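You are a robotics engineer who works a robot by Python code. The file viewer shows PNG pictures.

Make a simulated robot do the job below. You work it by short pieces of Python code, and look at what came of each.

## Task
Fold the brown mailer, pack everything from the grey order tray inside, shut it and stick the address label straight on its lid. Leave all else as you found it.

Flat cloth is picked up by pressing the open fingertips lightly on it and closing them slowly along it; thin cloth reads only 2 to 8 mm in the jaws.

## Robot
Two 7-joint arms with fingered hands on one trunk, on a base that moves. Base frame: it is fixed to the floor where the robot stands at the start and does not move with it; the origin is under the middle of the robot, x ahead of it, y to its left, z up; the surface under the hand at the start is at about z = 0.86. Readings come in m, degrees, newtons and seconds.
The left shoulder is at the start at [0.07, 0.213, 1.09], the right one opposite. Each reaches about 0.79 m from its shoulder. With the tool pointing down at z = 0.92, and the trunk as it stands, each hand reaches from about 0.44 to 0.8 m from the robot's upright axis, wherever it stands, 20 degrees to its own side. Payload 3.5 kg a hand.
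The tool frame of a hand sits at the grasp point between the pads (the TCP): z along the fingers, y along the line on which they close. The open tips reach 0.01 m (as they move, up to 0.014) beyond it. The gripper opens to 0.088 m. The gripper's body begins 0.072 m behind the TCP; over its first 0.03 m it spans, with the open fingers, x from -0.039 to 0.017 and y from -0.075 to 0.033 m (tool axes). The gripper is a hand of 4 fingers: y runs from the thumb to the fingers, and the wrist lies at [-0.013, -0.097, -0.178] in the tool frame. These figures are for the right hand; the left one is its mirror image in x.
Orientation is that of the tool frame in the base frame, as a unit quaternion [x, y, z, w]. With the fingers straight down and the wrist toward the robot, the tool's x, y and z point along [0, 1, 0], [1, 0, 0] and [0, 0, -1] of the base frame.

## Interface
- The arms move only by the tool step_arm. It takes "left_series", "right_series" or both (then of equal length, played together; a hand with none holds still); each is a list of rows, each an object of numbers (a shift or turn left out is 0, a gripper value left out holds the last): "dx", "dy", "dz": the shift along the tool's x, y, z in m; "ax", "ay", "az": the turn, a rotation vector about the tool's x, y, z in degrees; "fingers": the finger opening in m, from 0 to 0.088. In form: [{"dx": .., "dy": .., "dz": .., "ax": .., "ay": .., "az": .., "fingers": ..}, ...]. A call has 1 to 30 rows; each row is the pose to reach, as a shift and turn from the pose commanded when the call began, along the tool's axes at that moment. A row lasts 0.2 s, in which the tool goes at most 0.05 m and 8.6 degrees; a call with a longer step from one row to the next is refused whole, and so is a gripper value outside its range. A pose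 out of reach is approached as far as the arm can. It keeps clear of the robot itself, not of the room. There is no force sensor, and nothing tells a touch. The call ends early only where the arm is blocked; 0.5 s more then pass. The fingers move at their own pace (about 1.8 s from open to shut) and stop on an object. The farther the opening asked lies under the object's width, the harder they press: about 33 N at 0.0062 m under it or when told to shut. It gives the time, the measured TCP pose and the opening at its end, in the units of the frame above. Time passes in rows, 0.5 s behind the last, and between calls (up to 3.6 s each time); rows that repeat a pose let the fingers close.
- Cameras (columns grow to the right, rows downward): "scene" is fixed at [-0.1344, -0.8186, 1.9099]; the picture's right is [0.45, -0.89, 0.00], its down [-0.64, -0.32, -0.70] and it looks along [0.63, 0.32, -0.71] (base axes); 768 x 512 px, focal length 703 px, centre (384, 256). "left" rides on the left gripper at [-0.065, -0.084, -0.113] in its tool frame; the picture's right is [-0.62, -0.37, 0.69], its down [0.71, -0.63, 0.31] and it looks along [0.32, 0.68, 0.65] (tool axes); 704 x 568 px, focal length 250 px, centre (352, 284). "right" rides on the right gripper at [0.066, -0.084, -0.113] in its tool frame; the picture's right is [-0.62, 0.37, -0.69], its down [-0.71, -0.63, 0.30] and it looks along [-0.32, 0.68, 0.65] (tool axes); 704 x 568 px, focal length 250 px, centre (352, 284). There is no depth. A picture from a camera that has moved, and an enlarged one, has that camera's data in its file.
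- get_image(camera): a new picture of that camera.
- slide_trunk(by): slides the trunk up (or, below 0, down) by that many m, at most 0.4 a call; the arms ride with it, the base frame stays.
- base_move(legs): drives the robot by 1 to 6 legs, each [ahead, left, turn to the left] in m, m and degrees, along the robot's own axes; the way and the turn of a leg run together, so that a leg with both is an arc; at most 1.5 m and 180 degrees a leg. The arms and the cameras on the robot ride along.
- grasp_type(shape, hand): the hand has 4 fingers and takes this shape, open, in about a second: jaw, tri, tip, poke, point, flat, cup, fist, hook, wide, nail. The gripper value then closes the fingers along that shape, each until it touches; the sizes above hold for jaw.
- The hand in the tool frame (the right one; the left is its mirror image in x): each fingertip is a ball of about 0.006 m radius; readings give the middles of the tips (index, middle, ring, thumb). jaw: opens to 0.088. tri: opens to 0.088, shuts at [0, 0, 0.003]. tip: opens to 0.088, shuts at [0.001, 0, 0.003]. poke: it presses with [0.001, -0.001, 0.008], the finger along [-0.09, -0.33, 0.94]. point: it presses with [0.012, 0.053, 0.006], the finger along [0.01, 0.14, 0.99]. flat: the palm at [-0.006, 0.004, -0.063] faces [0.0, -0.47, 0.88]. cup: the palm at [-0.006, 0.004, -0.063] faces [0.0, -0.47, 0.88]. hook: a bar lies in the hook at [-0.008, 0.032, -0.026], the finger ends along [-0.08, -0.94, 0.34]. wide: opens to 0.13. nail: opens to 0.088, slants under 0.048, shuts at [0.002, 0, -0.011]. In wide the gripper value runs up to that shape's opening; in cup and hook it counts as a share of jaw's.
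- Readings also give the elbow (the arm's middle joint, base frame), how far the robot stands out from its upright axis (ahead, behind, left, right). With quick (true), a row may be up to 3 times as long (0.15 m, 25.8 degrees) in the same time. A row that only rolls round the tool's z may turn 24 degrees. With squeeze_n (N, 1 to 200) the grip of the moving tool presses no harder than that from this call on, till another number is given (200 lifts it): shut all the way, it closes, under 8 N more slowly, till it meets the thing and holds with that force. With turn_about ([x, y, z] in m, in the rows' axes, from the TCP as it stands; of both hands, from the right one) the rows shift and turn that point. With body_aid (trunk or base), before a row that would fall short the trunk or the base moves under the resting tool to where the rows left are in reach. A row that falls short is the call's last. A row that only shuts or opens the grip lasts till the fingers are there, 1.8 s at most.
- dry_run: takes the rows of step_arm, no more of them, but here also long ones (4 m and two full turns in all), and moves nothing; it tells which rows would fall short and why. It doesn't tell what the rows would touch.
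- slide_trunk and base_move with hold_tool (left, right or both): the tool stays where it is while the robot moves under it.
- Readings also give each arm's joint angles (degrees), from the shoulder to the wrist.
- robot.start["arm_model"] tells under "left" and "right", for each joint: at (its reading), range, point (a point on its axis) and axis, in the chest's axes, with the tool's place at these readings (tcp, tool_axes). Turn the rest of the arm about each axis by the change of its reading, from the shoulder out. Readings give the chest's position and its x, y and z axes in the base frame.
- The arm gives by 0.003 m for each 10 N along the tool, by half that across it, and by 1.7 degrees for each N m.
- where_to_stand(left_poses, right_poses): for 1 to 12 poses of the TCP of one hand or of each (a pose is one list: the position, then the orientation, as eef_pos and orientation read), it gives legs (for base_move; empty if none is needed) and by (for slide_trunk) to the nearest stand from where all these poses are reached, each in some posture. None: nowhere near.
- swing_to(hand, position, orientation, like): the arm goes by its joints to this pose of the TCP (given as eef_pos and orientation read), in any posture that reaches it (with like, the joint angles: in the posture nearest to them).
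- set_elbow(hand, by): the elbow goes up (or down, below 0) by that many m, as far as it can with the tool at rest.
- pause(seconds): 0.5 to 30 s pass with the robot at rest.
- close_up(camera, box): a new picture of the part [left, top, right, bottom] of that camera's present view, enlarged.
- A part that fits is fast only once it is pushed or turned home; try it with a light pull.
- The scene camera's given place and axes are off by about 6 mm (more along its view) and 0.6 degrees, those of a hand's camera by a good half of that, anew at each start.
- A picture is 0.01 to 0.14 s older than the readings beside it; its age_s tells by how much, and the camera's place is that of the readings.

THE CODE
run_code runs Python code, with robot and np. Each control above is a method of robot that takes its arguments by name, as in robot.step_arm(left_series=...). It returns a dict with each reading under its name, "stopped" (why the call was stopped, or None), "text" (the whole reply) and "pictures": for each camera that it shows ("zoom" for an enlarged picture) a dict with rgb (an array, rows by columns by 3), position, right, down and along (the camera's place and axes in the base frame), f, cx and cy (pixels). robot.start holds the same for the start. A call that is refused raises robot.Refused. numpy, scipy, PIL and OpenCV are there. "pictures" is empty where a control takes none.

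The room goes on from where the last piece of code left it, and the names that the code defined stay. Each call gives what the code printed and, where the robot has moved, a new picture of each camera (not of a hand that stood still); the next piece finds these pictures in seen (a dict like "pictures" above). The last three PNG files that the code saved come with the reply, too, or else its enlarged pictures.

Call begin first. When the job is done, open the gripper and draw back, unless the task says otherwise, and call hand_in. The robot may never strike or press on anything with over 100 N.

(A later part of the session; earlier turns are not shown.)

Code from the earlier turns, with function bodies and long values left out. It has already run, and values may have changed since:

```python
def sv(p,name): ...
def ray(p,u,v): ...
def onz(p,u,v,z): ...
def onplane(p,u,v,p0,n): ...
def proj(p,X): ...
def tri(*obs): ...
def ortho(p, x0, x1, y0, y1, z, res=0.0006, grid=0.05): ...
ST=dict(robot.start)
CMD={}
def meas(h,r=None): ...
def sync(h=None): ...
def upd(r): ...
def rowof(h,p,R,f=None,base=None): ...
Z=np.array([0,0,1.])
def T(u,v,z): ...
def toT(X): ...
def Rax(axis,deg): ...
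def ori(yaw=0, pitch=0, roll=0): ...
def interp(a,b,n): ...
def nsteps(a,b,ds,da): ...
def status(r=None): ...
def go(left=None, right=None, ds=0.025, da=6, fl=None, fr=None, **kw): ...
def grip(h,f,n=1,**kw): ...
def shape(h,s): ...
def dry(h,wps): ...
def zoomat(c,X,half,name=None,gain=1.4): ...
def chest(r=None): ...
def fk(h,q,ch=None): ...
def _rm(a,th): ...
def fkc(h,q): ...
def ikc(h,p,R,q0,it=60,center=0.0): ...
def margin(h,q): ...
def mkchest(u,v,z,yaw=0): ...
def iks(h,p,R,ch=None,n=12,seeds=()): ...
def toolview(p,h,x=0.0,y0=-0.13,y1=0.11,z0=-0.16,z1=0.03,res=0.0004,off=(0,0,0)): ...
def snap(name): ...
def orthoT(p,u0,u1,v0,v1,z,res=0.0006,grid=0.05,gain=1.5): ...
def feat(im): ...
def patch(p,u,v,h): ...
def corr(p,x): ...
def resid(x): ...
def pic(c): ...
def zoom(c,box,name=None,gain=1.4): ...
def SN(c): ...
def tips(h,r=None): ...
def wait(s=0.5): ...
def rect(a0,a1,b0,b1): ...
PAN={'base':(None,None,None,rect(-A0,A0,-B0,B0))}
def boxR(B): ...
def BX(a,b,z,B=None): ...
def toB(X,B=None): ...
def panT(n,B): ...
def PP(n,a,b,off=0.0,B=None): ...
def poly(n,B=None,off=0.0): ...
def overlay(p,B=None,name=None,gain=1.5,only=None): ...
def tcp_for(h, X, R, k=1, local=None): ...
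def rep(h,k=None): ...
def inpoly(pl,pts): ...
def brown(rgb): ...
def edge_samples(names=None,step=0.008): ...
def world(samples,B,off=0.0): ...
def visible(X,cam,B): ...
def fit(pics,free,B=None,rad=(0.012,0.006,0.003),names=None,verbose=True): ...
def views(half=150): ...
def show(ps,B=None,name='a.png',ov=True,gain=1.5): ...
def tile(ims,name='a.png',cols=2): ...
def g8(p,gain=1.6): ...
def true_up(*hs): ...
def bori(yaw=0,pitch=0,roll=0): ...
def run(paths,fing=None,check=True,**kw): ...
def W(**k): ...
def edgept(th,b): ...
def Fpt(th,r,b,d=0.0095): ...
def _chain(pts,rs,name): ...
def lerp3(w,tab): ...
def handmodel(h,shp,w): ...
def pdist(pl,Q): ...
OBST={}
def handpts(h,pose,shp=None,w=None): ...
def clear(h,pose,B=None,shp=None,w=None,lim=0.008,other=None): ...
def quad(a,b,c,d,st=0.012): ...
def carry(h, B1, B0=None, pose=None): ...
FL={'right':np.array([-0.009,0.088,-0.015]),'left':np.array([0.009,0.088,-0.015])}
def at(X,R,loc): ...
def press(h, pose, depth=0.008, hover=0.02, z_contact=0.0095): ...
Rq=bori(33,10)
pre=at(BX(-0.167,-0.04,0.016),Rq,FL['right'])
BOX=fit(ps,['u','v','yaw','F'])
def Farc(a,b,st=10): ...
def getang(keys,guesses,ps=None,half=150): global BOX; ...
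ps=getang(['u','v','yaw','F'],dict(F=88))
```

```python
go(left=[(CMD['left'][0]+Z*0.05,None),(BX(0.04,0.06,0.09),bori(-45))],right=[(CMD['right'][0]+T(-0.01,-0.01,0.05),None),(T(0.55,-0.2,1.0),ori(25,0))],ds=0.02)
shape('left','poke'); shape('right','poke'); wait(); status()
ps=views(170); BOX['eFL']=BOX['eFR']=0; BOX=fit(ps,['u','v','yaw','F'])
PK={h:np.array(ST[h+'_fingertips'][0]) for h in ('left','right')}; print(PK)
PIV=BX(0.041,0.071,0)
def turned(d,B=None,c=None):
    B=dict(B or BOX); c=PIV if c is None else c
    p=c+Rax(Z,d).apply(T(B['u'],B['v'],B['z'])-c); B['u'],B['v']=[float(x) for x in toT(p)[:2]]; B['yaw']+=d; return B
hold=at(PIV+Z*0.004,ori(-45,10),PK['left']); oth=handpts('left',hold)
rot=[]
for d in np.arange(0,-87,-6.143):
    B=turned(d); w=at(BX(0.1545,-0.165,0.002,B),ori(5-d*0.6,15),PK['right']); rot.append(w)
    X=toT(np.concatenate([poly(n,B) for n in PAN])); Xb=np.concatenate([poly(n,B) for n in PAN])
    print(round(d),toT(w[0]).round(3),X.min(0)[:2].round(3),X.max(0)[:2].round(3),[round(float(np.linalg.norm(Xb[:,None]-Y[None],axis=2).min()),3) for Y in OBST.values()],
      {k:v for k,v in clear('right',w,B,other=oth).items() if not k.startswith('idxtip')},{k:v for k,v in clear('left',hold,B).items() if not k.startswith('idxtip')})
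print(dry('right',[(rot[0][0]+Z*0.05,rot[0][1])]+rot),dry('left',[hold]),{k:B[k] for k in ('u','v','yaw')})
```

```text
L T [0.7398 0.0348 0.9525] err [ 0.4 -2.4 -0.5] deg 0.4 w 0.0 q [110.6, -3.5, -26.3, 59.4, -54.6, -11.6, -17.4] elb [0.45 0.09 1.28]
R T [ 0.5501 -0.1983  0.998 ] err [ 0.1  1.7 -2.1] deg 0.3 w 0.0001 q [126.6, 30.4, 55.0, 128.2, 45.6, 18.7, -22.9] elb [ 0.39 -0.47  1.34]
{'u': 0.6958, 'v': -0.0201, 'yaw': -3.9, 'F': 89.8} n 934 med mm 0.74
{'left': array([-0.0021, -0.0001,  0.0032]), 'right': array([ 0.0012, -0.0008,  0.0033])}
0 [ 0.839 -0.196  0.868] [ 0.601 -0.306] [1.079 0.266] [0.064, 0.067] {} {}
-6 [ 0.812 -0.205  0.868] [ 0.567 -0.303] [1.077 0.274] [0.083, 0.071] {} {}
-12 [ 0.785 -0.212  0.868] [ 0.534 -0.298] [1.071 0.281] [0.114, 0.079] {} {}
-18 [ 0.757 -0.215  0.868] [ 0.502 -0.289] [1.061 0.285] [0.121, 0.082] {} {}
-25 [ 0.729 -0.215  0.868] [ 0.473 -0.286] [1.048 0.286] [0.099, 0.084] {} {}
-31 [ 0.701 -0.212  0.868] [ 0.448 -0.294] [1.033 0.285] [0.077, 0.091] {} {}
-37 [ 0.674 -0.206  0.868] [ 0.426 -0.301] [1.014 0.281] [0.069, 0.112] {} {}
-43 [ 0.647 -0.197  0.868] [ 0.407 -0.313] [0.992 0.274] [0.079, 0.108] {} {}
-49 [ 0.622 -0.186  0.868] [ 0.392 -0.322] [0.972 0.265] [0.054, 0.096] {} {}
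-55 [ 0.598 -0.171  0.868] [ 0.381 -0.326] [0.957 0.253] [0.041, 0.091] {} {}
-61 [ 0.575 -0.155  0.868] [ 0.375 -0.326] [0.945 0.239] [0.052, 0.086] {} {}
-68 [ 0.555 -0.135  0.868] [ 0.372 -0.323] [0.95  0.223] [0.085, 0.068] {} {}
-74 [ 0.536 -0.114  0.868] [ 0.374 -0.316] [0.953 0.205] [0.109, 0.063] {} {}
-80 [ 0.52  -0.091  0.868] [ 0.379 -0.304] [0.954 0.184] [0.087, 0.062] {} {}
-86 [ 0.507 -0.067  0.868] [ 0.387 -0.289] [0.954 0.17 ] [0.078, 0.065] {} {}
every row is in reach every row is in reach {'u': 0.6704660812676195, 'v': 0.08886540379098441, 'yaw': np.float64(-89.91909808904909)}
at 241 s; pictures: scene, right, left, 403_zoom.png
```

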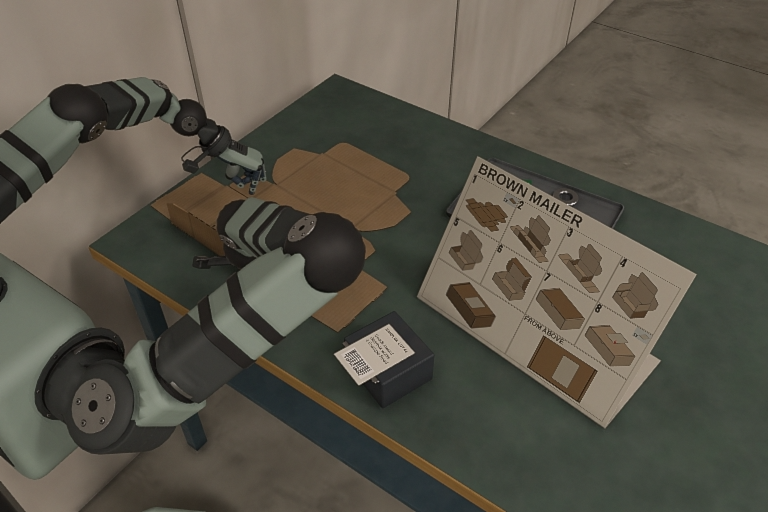

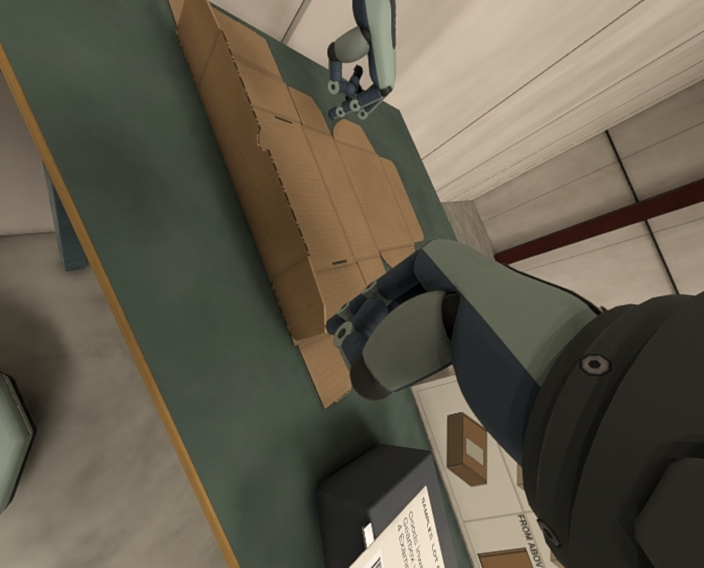

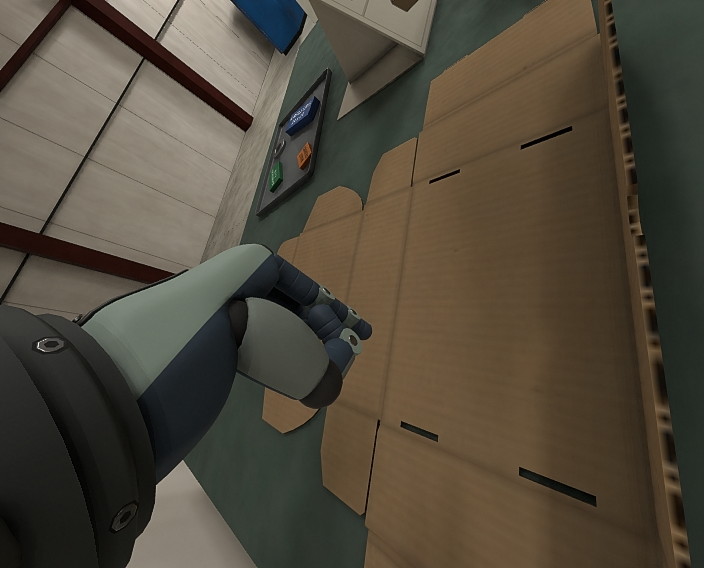

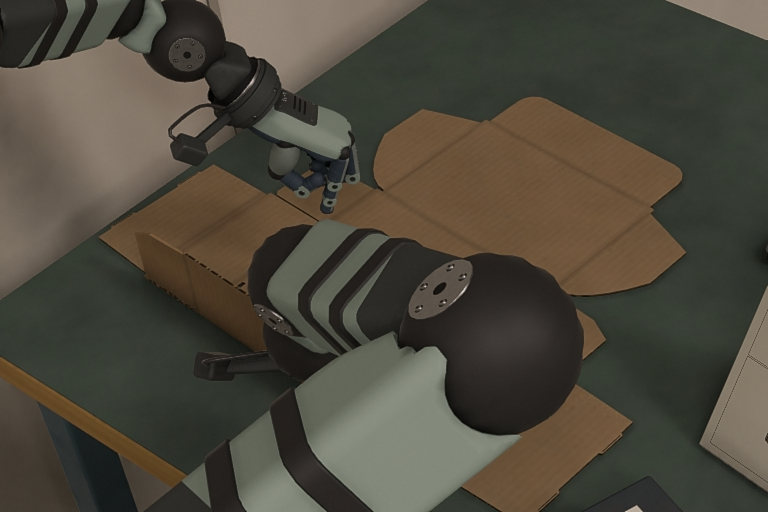

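```python
st=at(BX(0.164,-0.165,0.002),rot[0][1],PK['right'])
go(left=(hold[0]+Z*0.025,hold[1]),right=[(st[0]+T(-0.05,0,0.13),st[1]),(st[0]+Z*0.025,st[1])]); true_up('left','right')
go(left=(hold[0]-Z*0.003,hold[1]),right=st,ds=0.006); wait(); rep('left'); rep('right')
B_start=dict(BOX)
go(right=rot[:8],ds=0.012); wait(); rep('right'); rep('left')
BOX=turned(-43,B_start); ps=getang(['u','v','yaw'],{},half=180); show(ps); print({k:turned(-43,B_start)[k] for k in ('u','v','yaw')})
```

```text
l cmd [0.7427 0.0498 0.8672] err [-0.3 -2.5  3.9] idx [0.7401 0.0461 0.8686] mid [0.7403 0.0593 0.9103] thumb [0.7328 0.0505 0.9037] w 0.0
r cmd [ 0.8481 -0.1971  0.8684] err [-1.   1.8 -1.2] idx [ 0.8473 -0.1938  0.8648] mid [ 0.8353 -0.2037  0.9034] thumb [ 0.8339 -0.1903  0.8995] w 0.0001
r cmd [ 0.6472 -0.1972  0.8684] err [-3.2 -2.   2.1] idx [ 0.6472 -0.1963  0.8684] mid [ 0.6368 -0.2119  0.9067] thumb [ 0.6299 -0.2004  0.9027] w 0.0001
l cmd [0.7427 0.0498 0.8672] err [-1.3 -1.6  3. ] idx [0.7415 0.0458 0.8674] mid [0.7395 0.0603 0.9094] thumb [0.7319 0.0515 0.9028] w 0.0
{'u': 0.6752, 'v': 0.0338, 'yaw': -45.1} n 266 med mm 1.43
{'u': 0.6616626165106687, 'v': 0.029413743589593085, 'yaw': np.float64(-46.91709808904909)}
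at 254 s; pictures: scene, right, left, a.png
```

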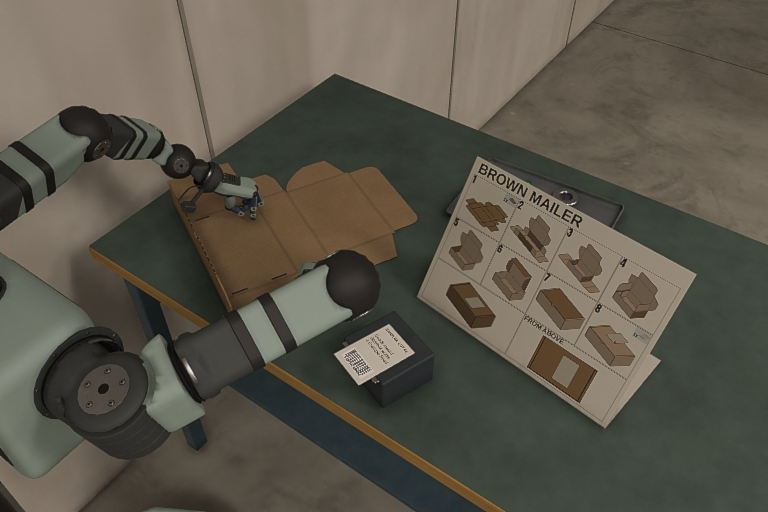

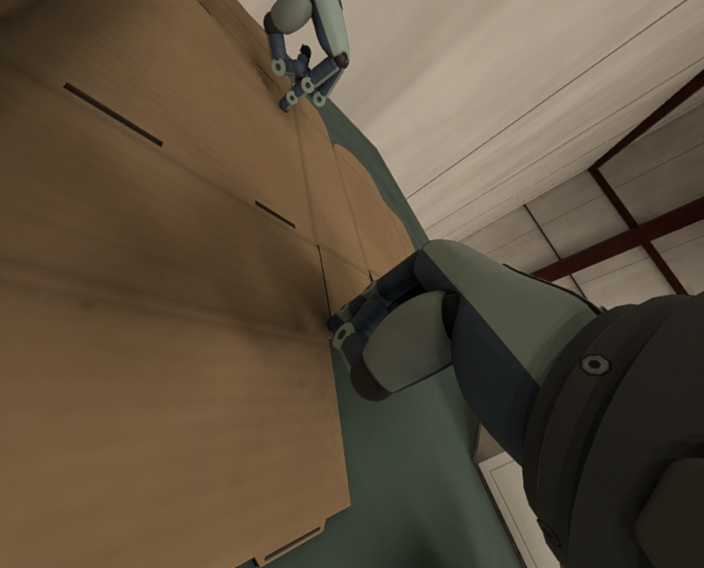

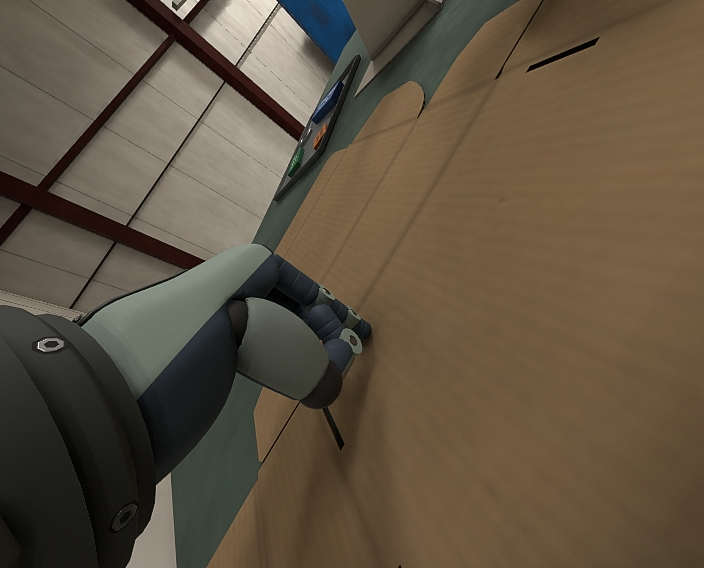

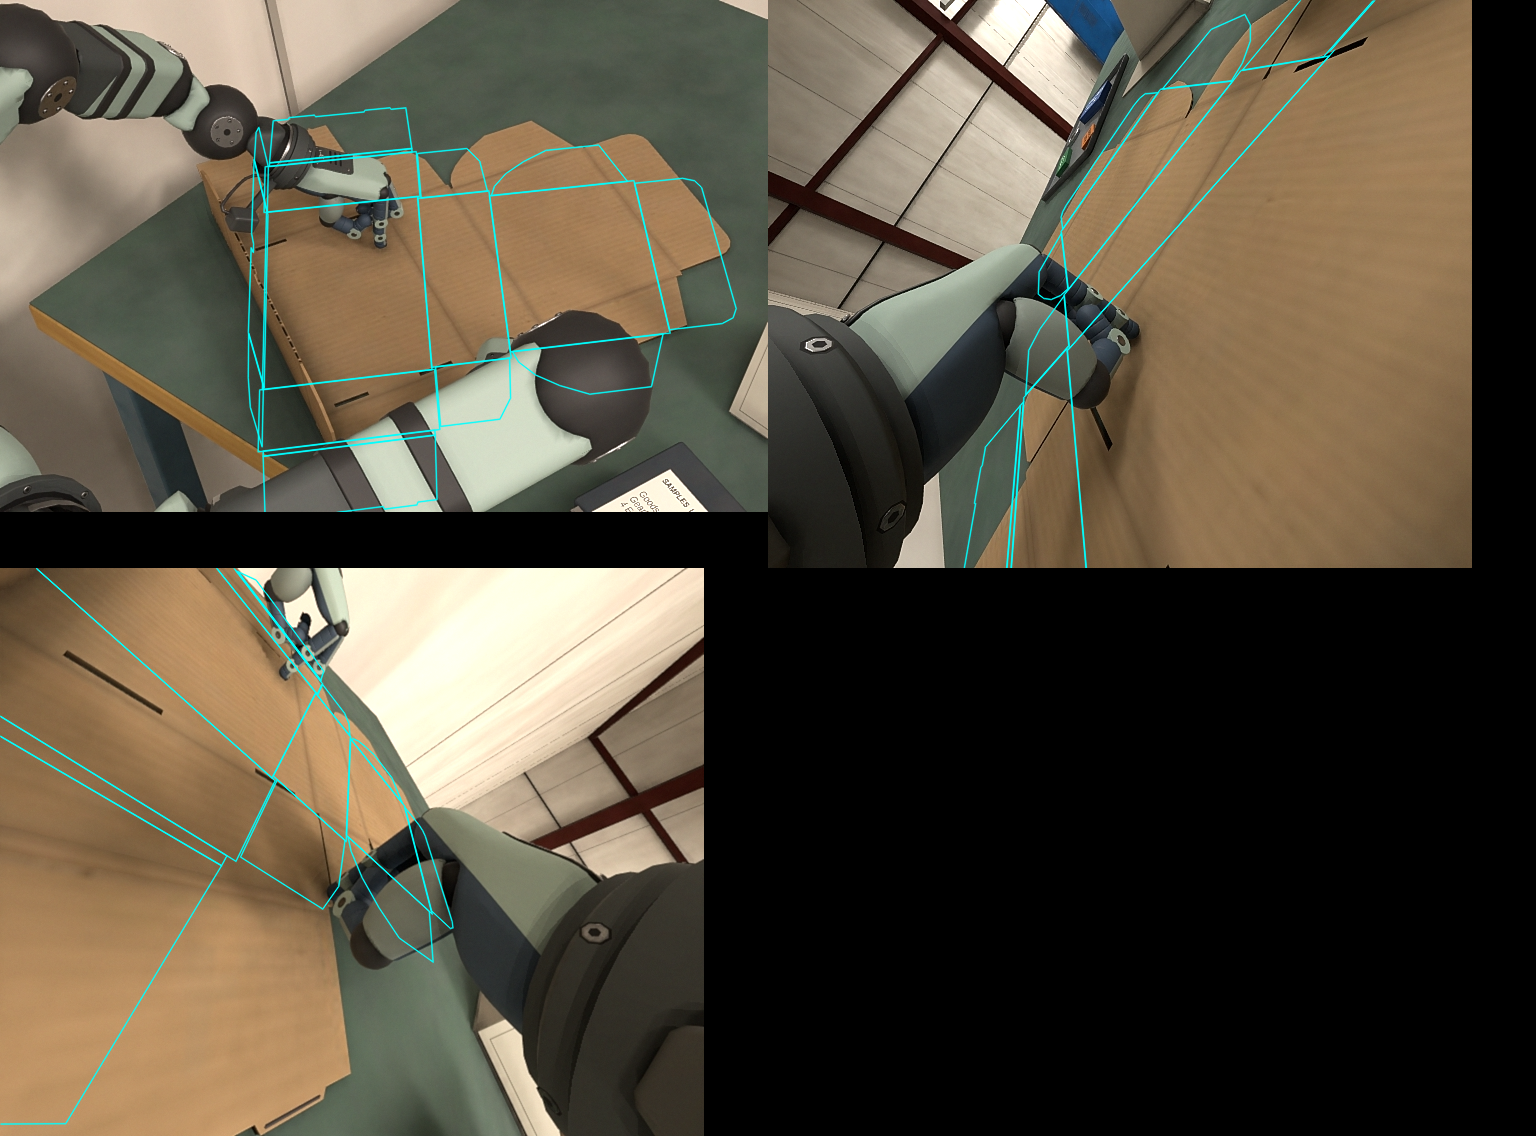

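```python
go(right=(CMD['right'][0]+Z*0.06,None)); wait()
BOX=turned(-24,B_start); ps=views(180); BOX=fit(ps,['u','v','yaw'],rad=(0.03,0.02,0.012,0.006,0.003)); show(ps); print(toB(T(*tips('left')[0])))
```

```text
{'u': 0.6607, 'v': 0.0131, 'yaw': -26.3} n 654 med mm 0.69
[0.061  0.0652 0.0067]
at 256 s; pictures: scene, right, a.png
```

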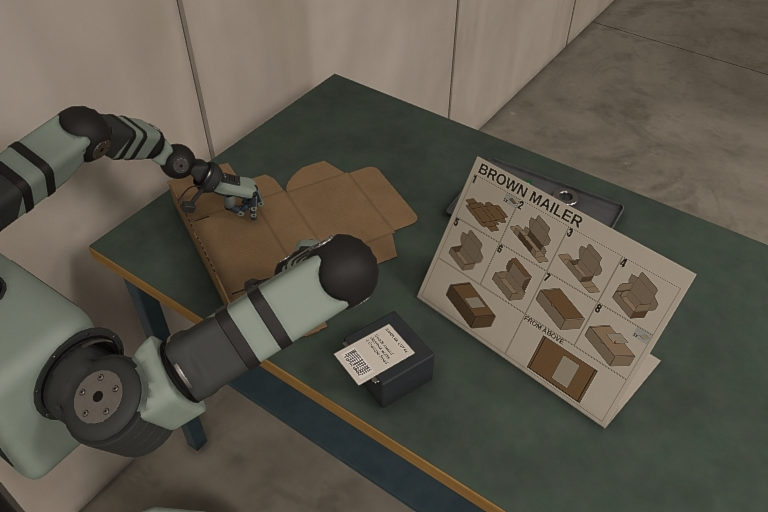

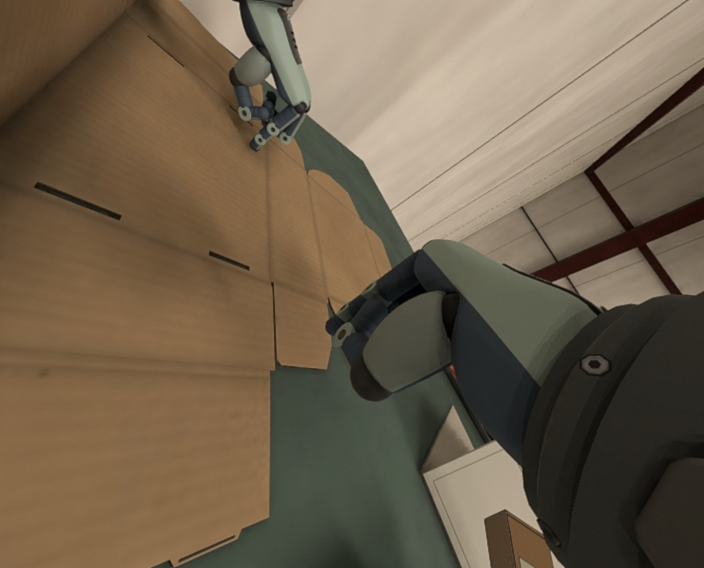

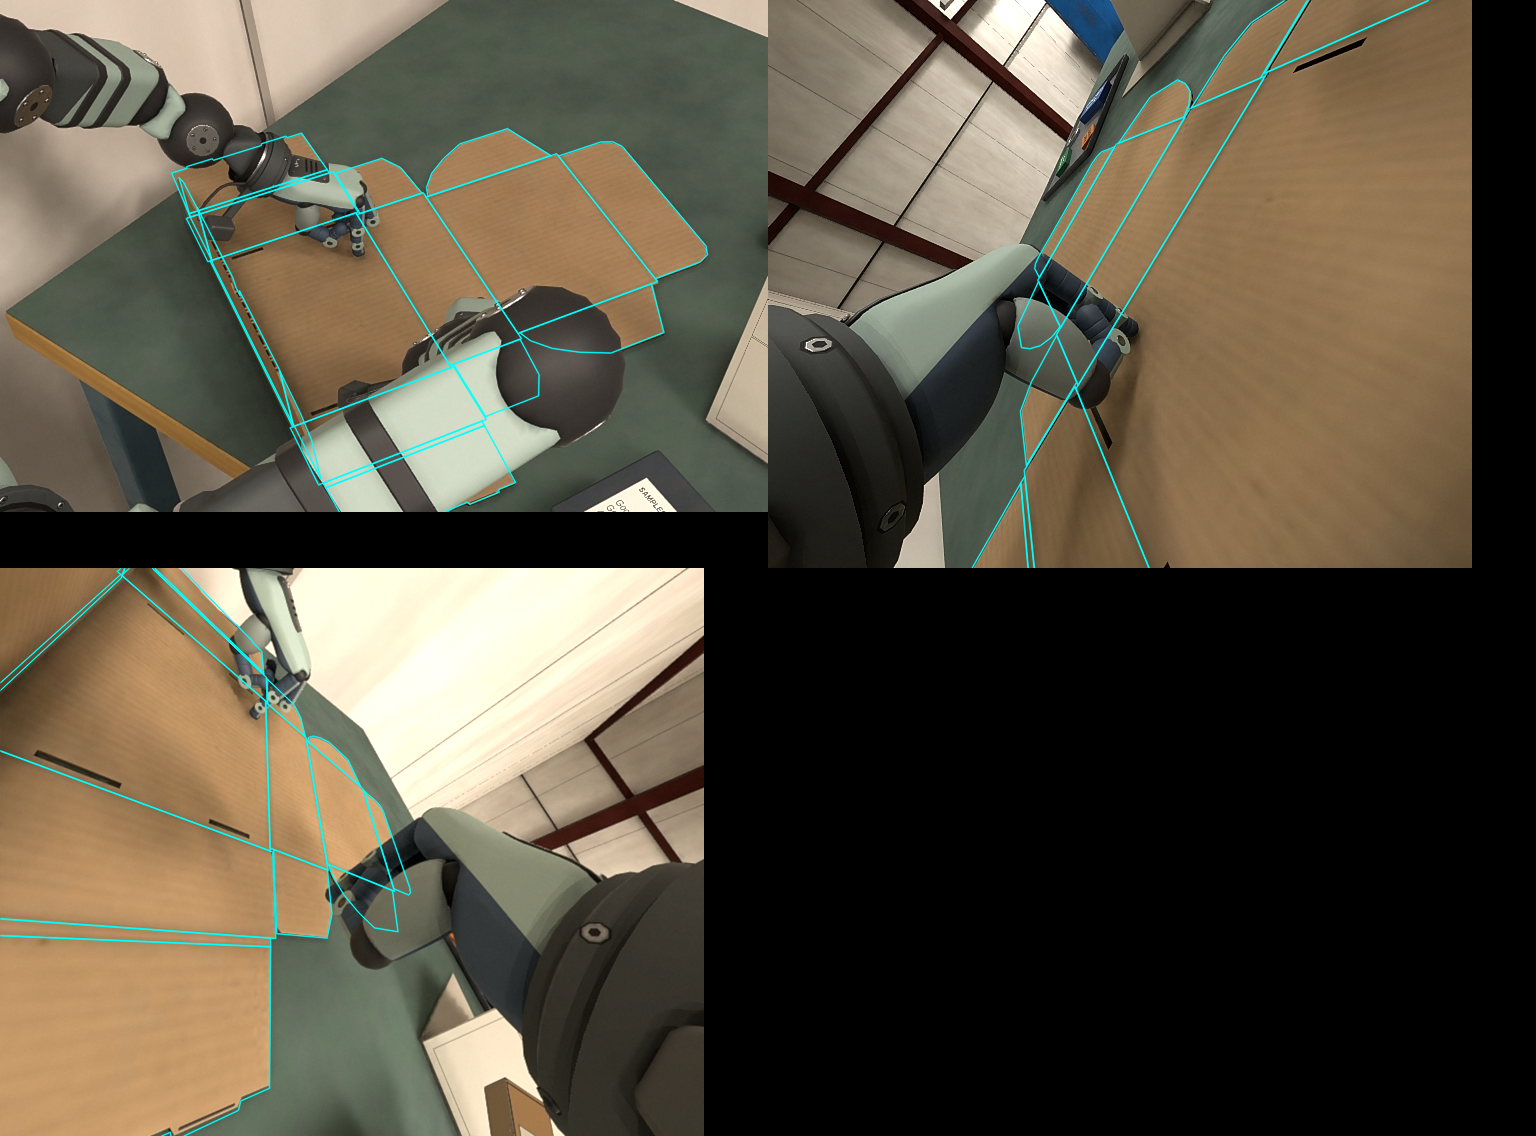

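```python
go(left=(CMD['left'][0]+Z*0.025,None))
PIV=BX(0.04,0.045,0); hold=at(PIV+Z*0.006,ori(-45,10),PK['left']); B_start=dict(BOX)
def rotpath(ds_,zz=-0.001):
    return [at(BX(0.1545,-0.165,zz,turned(d,B_start)),ori(5-(d+B_start['yaw']+4)*0.6,15),PK['right']) for d in ds_]
rot=rotpath(np.linspace(0,-32,7))
st=at(BX(0.166,-0.165,0.003),rot[0][1],PK['right'])
go(left=(hold[0]+Z*0.02,hold[1]),right=[(st[0]+Z*0.04,st[1]),(st[0]+Z*0.02,st[1])]); true_up('left','right')
go(left=(hold[0]-Z*0.007,hold[1]),right=(st[0]-Z*0.004,st[1]),ds=0.006); wait(); rep('left'); rep('right')
go(right=rot,ds=0.008); wait(); rep('right'); rep('left')
BOX=turned(-32,B_start); ps=getang(['u','v','yaw'],{},half=180); show(ps); print({k:turned(-32,B_start)[k] for k in ('u','v','yaw')},toB(T(*tips('left')[0])),toB(T(*tips('right')[0])))
```

```text
l cmd [0.7176 0.0375 0.8652] err [ 1.  -0.2  5.2] idx [0.7163 0.037  0.8681] mid [0.7167 0.0495 0.9095] thumb [0.709  0.0407 0.903 ] w 0.0
r cmd [ 0.7366 -0.2096  0.8654] err [0.5 2.3 2.3] idx [ 0.7374 -0.2054  0.8645] mid [ 0.7275 -0.2183  0.9038] thumb [ 0.723  -0.2055  0.9   ] w 0.0001
r cmd [ 0.5986 -0.173   0.8654] err [ 3.5 -0.7  2.9] idx [ 0.6013 -0.1718  0.8653] mid [ 0.5962 -0.1871  0.9044] thumb [ 0.5892 -0.1769  0.9006] w 0.0001
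l cmd [0.7176 0.0375 0.8652] err [-0.2  0.7  6. ] idx [0.7199 0.0352 0.8693] mid [0.7154 0.0504 0.9103] thumb [0.7078 0.0416 0.9038] w 0.0
{'u': 0.6471, 'v': 0.0593, 'yaw': -49.9} n 722 med mm 0.68
{'u': 0.6571669144326822, 'v': 0.046089590861873524, 'yaw': np.float64(-58.32093361521759)} [0.0653 0.0402 0.0063] [ 0.1474 -0.1837  0.0023]
at 267 s; pictures: scene, right, left, a.png
```

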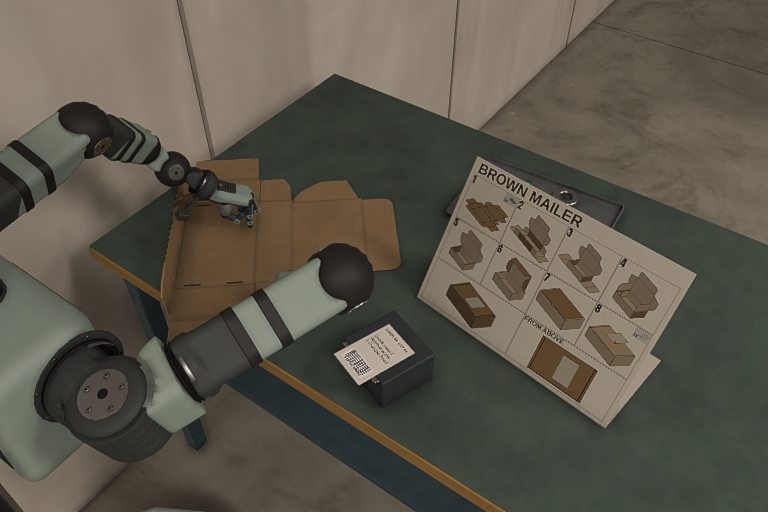

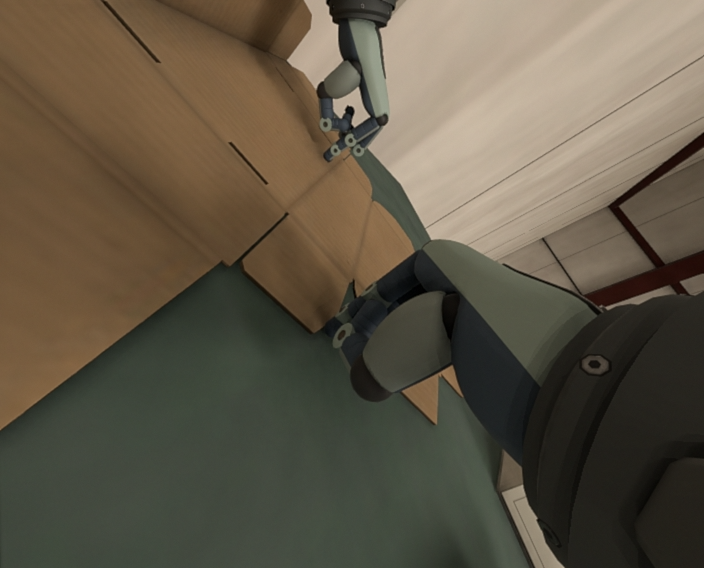

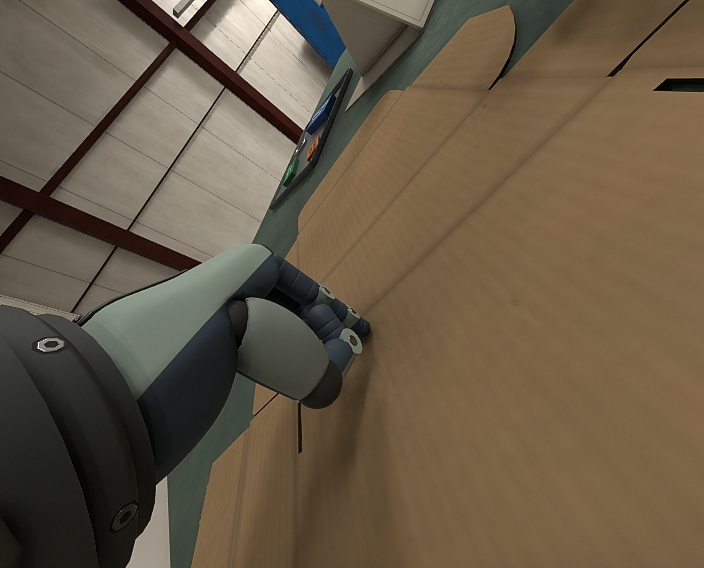

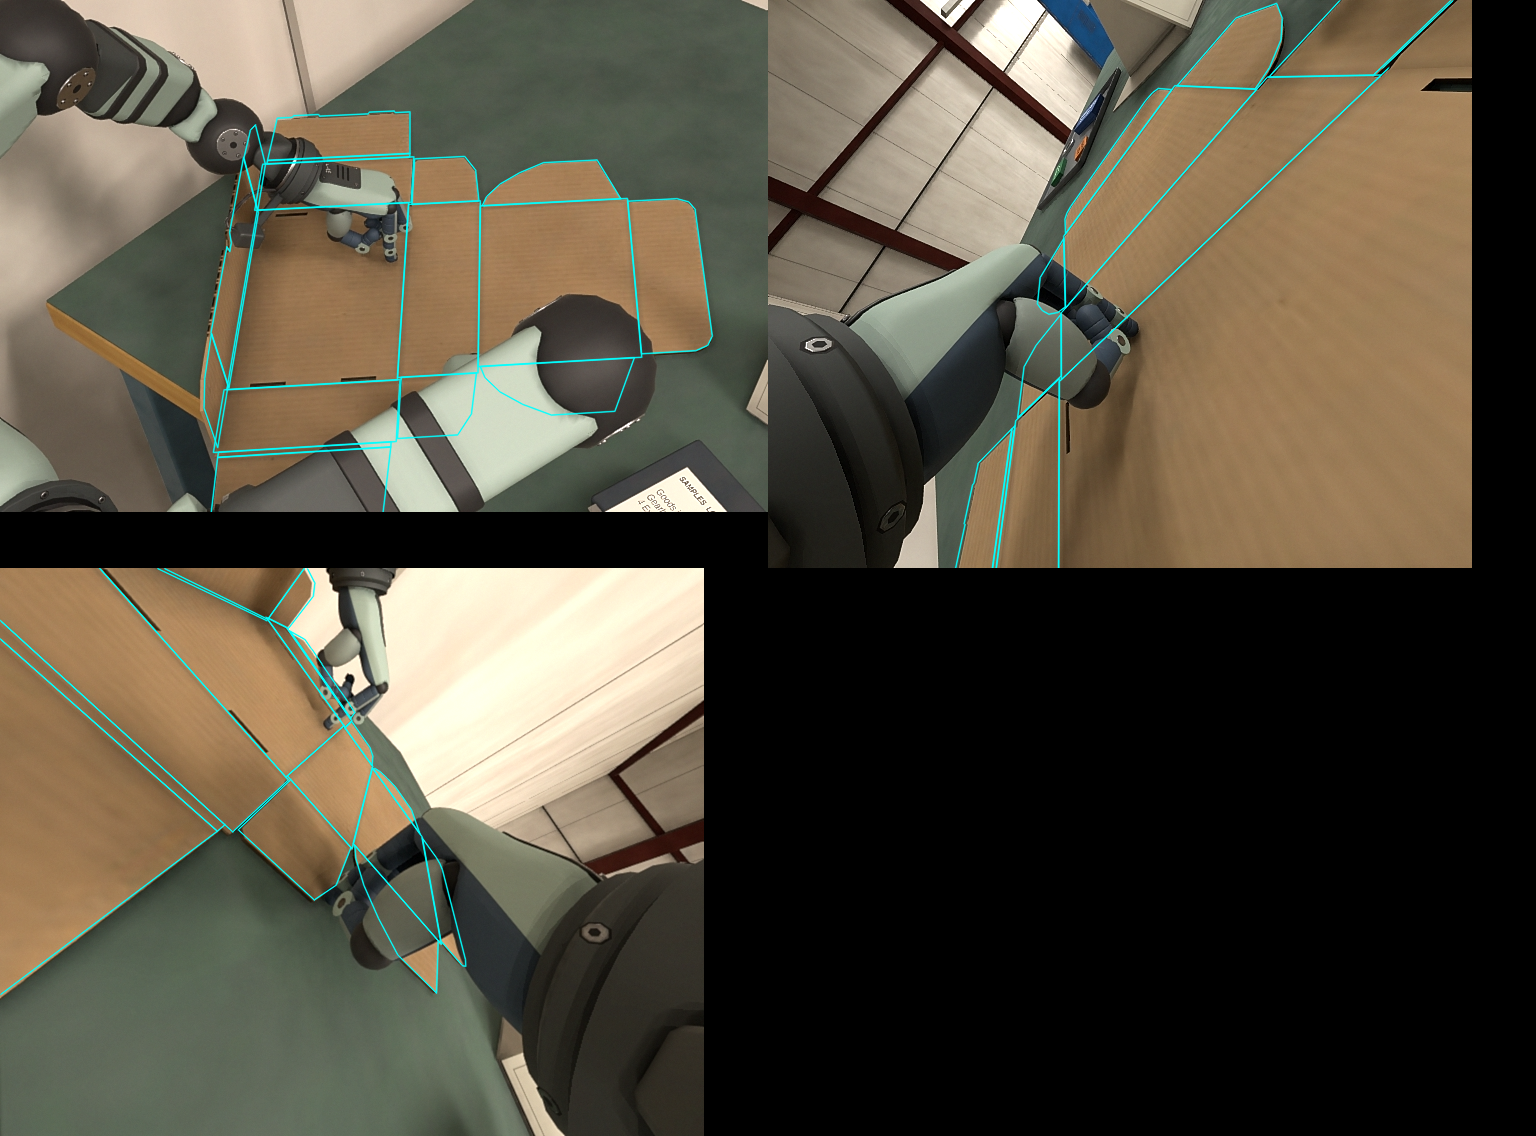

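```python
B_start=dict(BOX); PIV=BX(0.035,0.02,0)
ds_=np.linspace(0,-40,9)
rp=[at(BX(0.1545,-0.16,0.000,turned(d,B_start)),ori(33-d*0.6,15),PK['right']) for d in ds_]
lp=[at(BX(-0.0785-0.006,0.10,0.058,turned(d,B_start)),ori(-30-d*0.0+d*0.3,10),PK['left']) for d in ds_]
for d,a,b in zip(ds_,lp,rp):
    B=turned(d,B_start); Xb=np.concatenate([poly(n,B) for n in PAN])
    print(round(d),toT(a[0]).round(3),toT(b[0]).round(3),[round(float(np.linalg.norm(Xb[:,None]-Y[None],axis=2).min()),3) for Y in OBST.values()],clear('left',a,B,lim=0.005),{k:v for k,v in clear('right',b,B).items() if not k.startswith('idxtip')})
sl=at(BX(-0.0785-0.02,0.10,0.058),lp[0][1],PK['left']); sr=at(BX(0.163,-0.16,0.003),rp[0][1],PK['right'])
print(dry('left',[(CMD['left'][0]+Z*0.11,CMD['left'][1]),(sl[0]+Z*0.06,sl[1]),sl]+lp),dry('right',[sr]+rp))
```

```text
0 [0.67  0.19  0.924] [ 0.625 -0.163  0.866] [0.083, 0.119] {'mid-F': 5, 'idxtip-F': -6, 'idx-F': -6} {}
-5 [0.682 0.191 0.924] [ 0.607 -0.157  0.866] [0.065, 0.111] {'idxtip-F': -6, 'idx-F': -6} {}
-10 [0.695 0.191 0.924] [ 0.59  -0.149  0.866] [0.059, 0.104] {'idxtip-F': -6, 'idx-F': -6} {}
-15 [0.708 0.189 0.924] [ 0.573 -0.14   0.866] [0.066, 0.093] {'idxtip-F': -6, 'idx-F': -6} {}
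-20 [0.72  0.187 0.924] [ 0.558 -0.13   0.866] [0.086, 0.076] {'idxtip-F': -6, 'idx-F': -6} {}
-25 [0.732 0.183 0.924] [ 0.543 -0.118  0.866] [0.113, 0.067] {'idxtip-F': -6, 'idx-F': -6} {}
-30 [0.744 0.179 0.924] [ 0.529 -0.105  0.866] [0.098, 0.061] {'idxtip-F': -6, 'idx-F': -6} {}
-35 [0.755 0.173 0.924] [ 0.517 -0.09   0.866] [0.079, 0.057] {'idxtip-F': -6, 'idx-F': -6} {}
-40 [0.766 0.167 0.924] [ 0.506 -0.075  0.866] [0.07, 0.055] {'idxtip-F': -6, 'idx-F': -6, 'thumb-F': 5} {}
every row is in reach every row is in reach
at 267 s; pictures: scene
```

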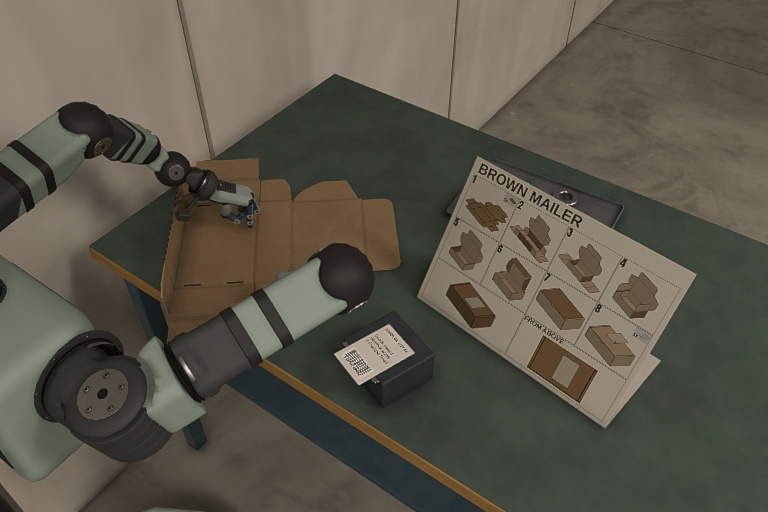

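```python
go(left=[(CMD['left'][0]+Z*0.11,None),(sl[0]+Z*0.06,sl[1])],right=[(CMD['right'][0]+T(0.003,-0.005,0.03),None),(sr[0]+Z*0.02,sr[1])]); status()
assert toT(ST['left_elbow'])[1]<0.26
go(left=sl); true_up('left','right')
go(right=(sr[0]-Z*0.003,sr[1]),ds=0.006)
go(left=lp,right=rp,ds=0.008); wait(); status()
BOX=turned(-40,B_start); ps=getang(['u','v','yaw','F'],{},half=190); show(ps); print({k:turned(-40,B_start)[k] for k in ('u','v','yaw')})
```

```text
L T [0.6586 0.2036 0.9858] err [-2.4  2.4  1.6] deg 0.3 w 0.0 q [124.4, 10.1, -40.1, 92.6, -63.1, 5.4, -36.6] elb [0.42 0.16 1.34]
R T [ 0.6333 -0.1674  0.8884] err [ 3.1  2.1 -1. ] deg 0.3 w 0.0001 q [108.3, 21.7, 33.6, 108.2, -1.9, 32.6, -55.6] elb [ 0.44 -0.43  1.26]
L T [0.7678 0.1682 0.9216] err [ 1.9  1.3 -2.6] deg 0.2 w 0.0 q [96.4, 19.1, -21.6, 36.5, -59.2, -11.5, -19.0] elb [0.45 0.2  1.2 ]
R T [ 0.506  -0.0767  0.8674] err [-0.1 -1.7  1. ] deg 0.6 w 0.0001 q [103.5, 13.4, 32.6, 118.8, -16.3, 34.7, -75.7] elb [ 0.46 -0.39  1.24]
{'u': 0.6893, 'v': 0.0826, 'yaw': -86.6, 'F': 96.6} n 786 med mm 0.93
{'u': 0.6648884951460343, 'v': 0.08034480309580092, 'yaw': np.float64(-89.93533990583177)}
at 281 s; pictures: scene, right, left, a.png
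```

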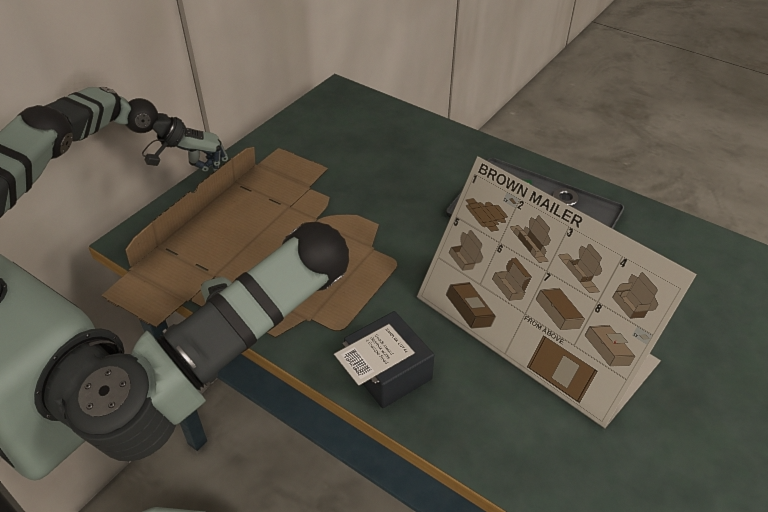

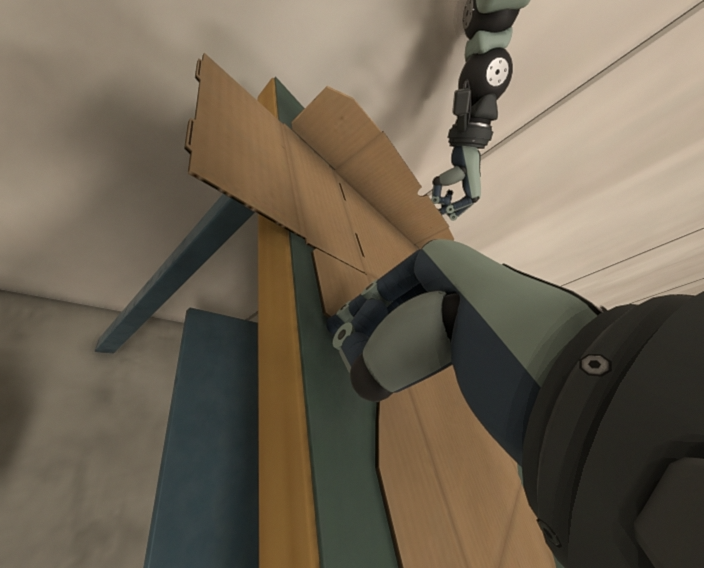

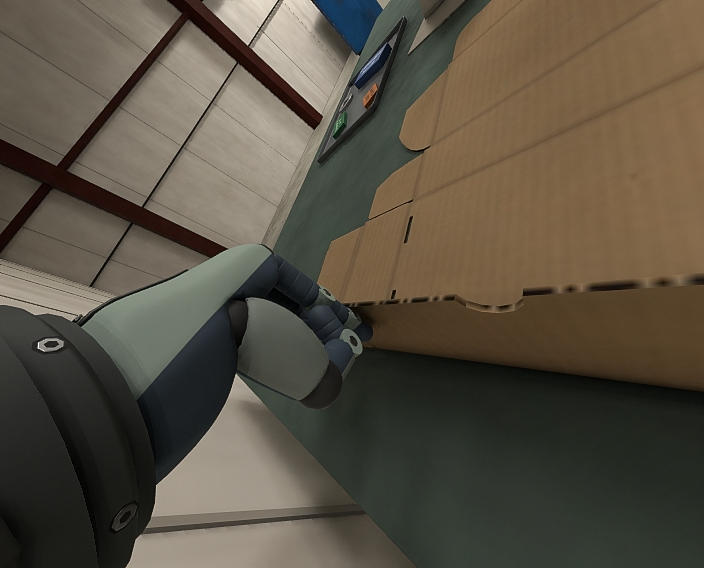

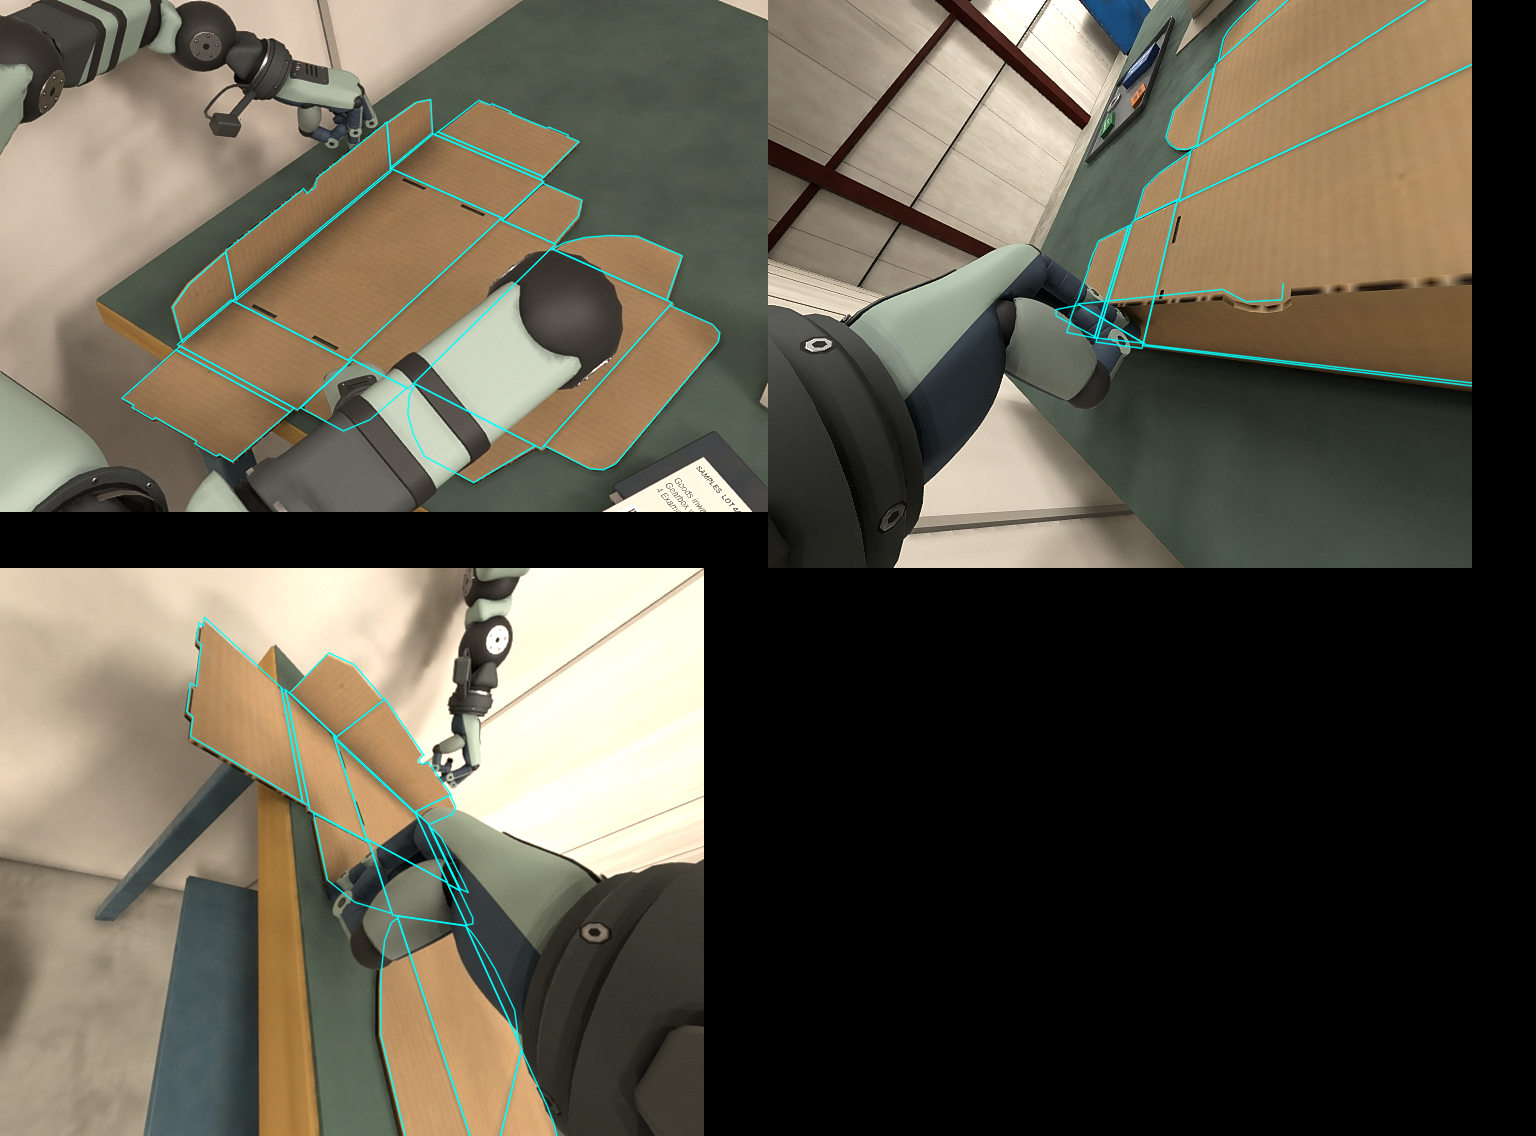

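```python
go(left=[(CMD['left'][0]+T(0,0.012,0.05),None),(T(0.70,0.15,1.02),ori(-70))],right=[(CMD['right'][0]+T(-0.003,-0.005,0.04),None),(T(0.66,-0.22,1.0),ori(70,10))]); status()
shape('left','jaw'); grip('left',0.04); shape('right','nail'); grip('right',0.045); wait()
ps=getang(['u','v','yaw','F'],dict(F=90),half=190); show(ps)
TH_LOC=np.array(ST['right_fingertips'][3]); print(TH_LOC)
hold=(BX(-0.060,0.0,0),bori(5)); hp=(hold[0]+Z*0.0095,hold[1])
print(clear('left',hp,W(B=132),lim=0.012))
Rn=bori(170,10)
for b in (-0.02,0,0.02):
    w=at(BX(0.3775+0.014,b,0.004),Rn,TH_LOC); print(b,toT(w[0]),clear('right',w,lim=0.015),dry('right',[w]))
print(dry('left',[hp]))
```

```text
L T [0.7004 0.1522 1.0148] err [ 0.4  2.2 -5.3] deg 0.3 w 0.0 q [111.0, 19.2, -19.7, 42.1, -74.5, -38.8, -30.1] elb [0.44 0.2  1.27]
R T [ 0.6578 -0.2221  0.9998] err [-2.2 -2.2 -0.2] deg 0.5 w 0.0001 q [123.6, 28.0, 26.3, 91.0, -10.9, -27.1, -75.1] elb [ 0.41 -0.46  1.32]
{'u': 0.6901, 'v': 0.0838, 'yaw': -86.9, 'F': 91.3} n 1012 med mm 0.89
[ 0.0002 -0.0288 -0.0101]
{'thumbtip-base': 4, 'midtip-base': 0, 'ringtip-base': 3, 'mid-base': 10, 'idxtip-base': 0, 'thumbtip-F': 0, 'palm-F': 8, 'thumbbase-F': 0, 'thumb-F': 6, 'wrist-tuck': 0, 'ringtip-table': 6, 'thumbtip-table': 4, 'midtip-table': 3, 'idxtip-table': 3}
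-0.02 [ 0.6951 -0.2783  0.8621] {'thumbtip-tuck': 9, 'idxtip-tuck': 8, 'thumbtip-table': 2, 'idxtip-table': 11, 'thumb-table': 6, 'cam-DISP': -4} every row is in reach
0 [ 0.7151 -0.2772  0.8621] {'thumbtip-tuck': 9, 'idxtip-tuck': 8, 'thumbtip-table': 2, 'idxtip-table': 11, 'thumb-table': 6, 'cam-DISP': -4} every row is in reach
0.02 [ 0.735  -0.2762  0.8621] {'thumbtip-tuck': 9, 'idxtip-tuck': 8, 'thumbtip-table': 2, 'idxtip-table': 11, 'thumb-table': 6, 'cam-DISP': -3} every row is in reach
every row is in reach
at 291 s; pictures: scene, right, left, a.png
```

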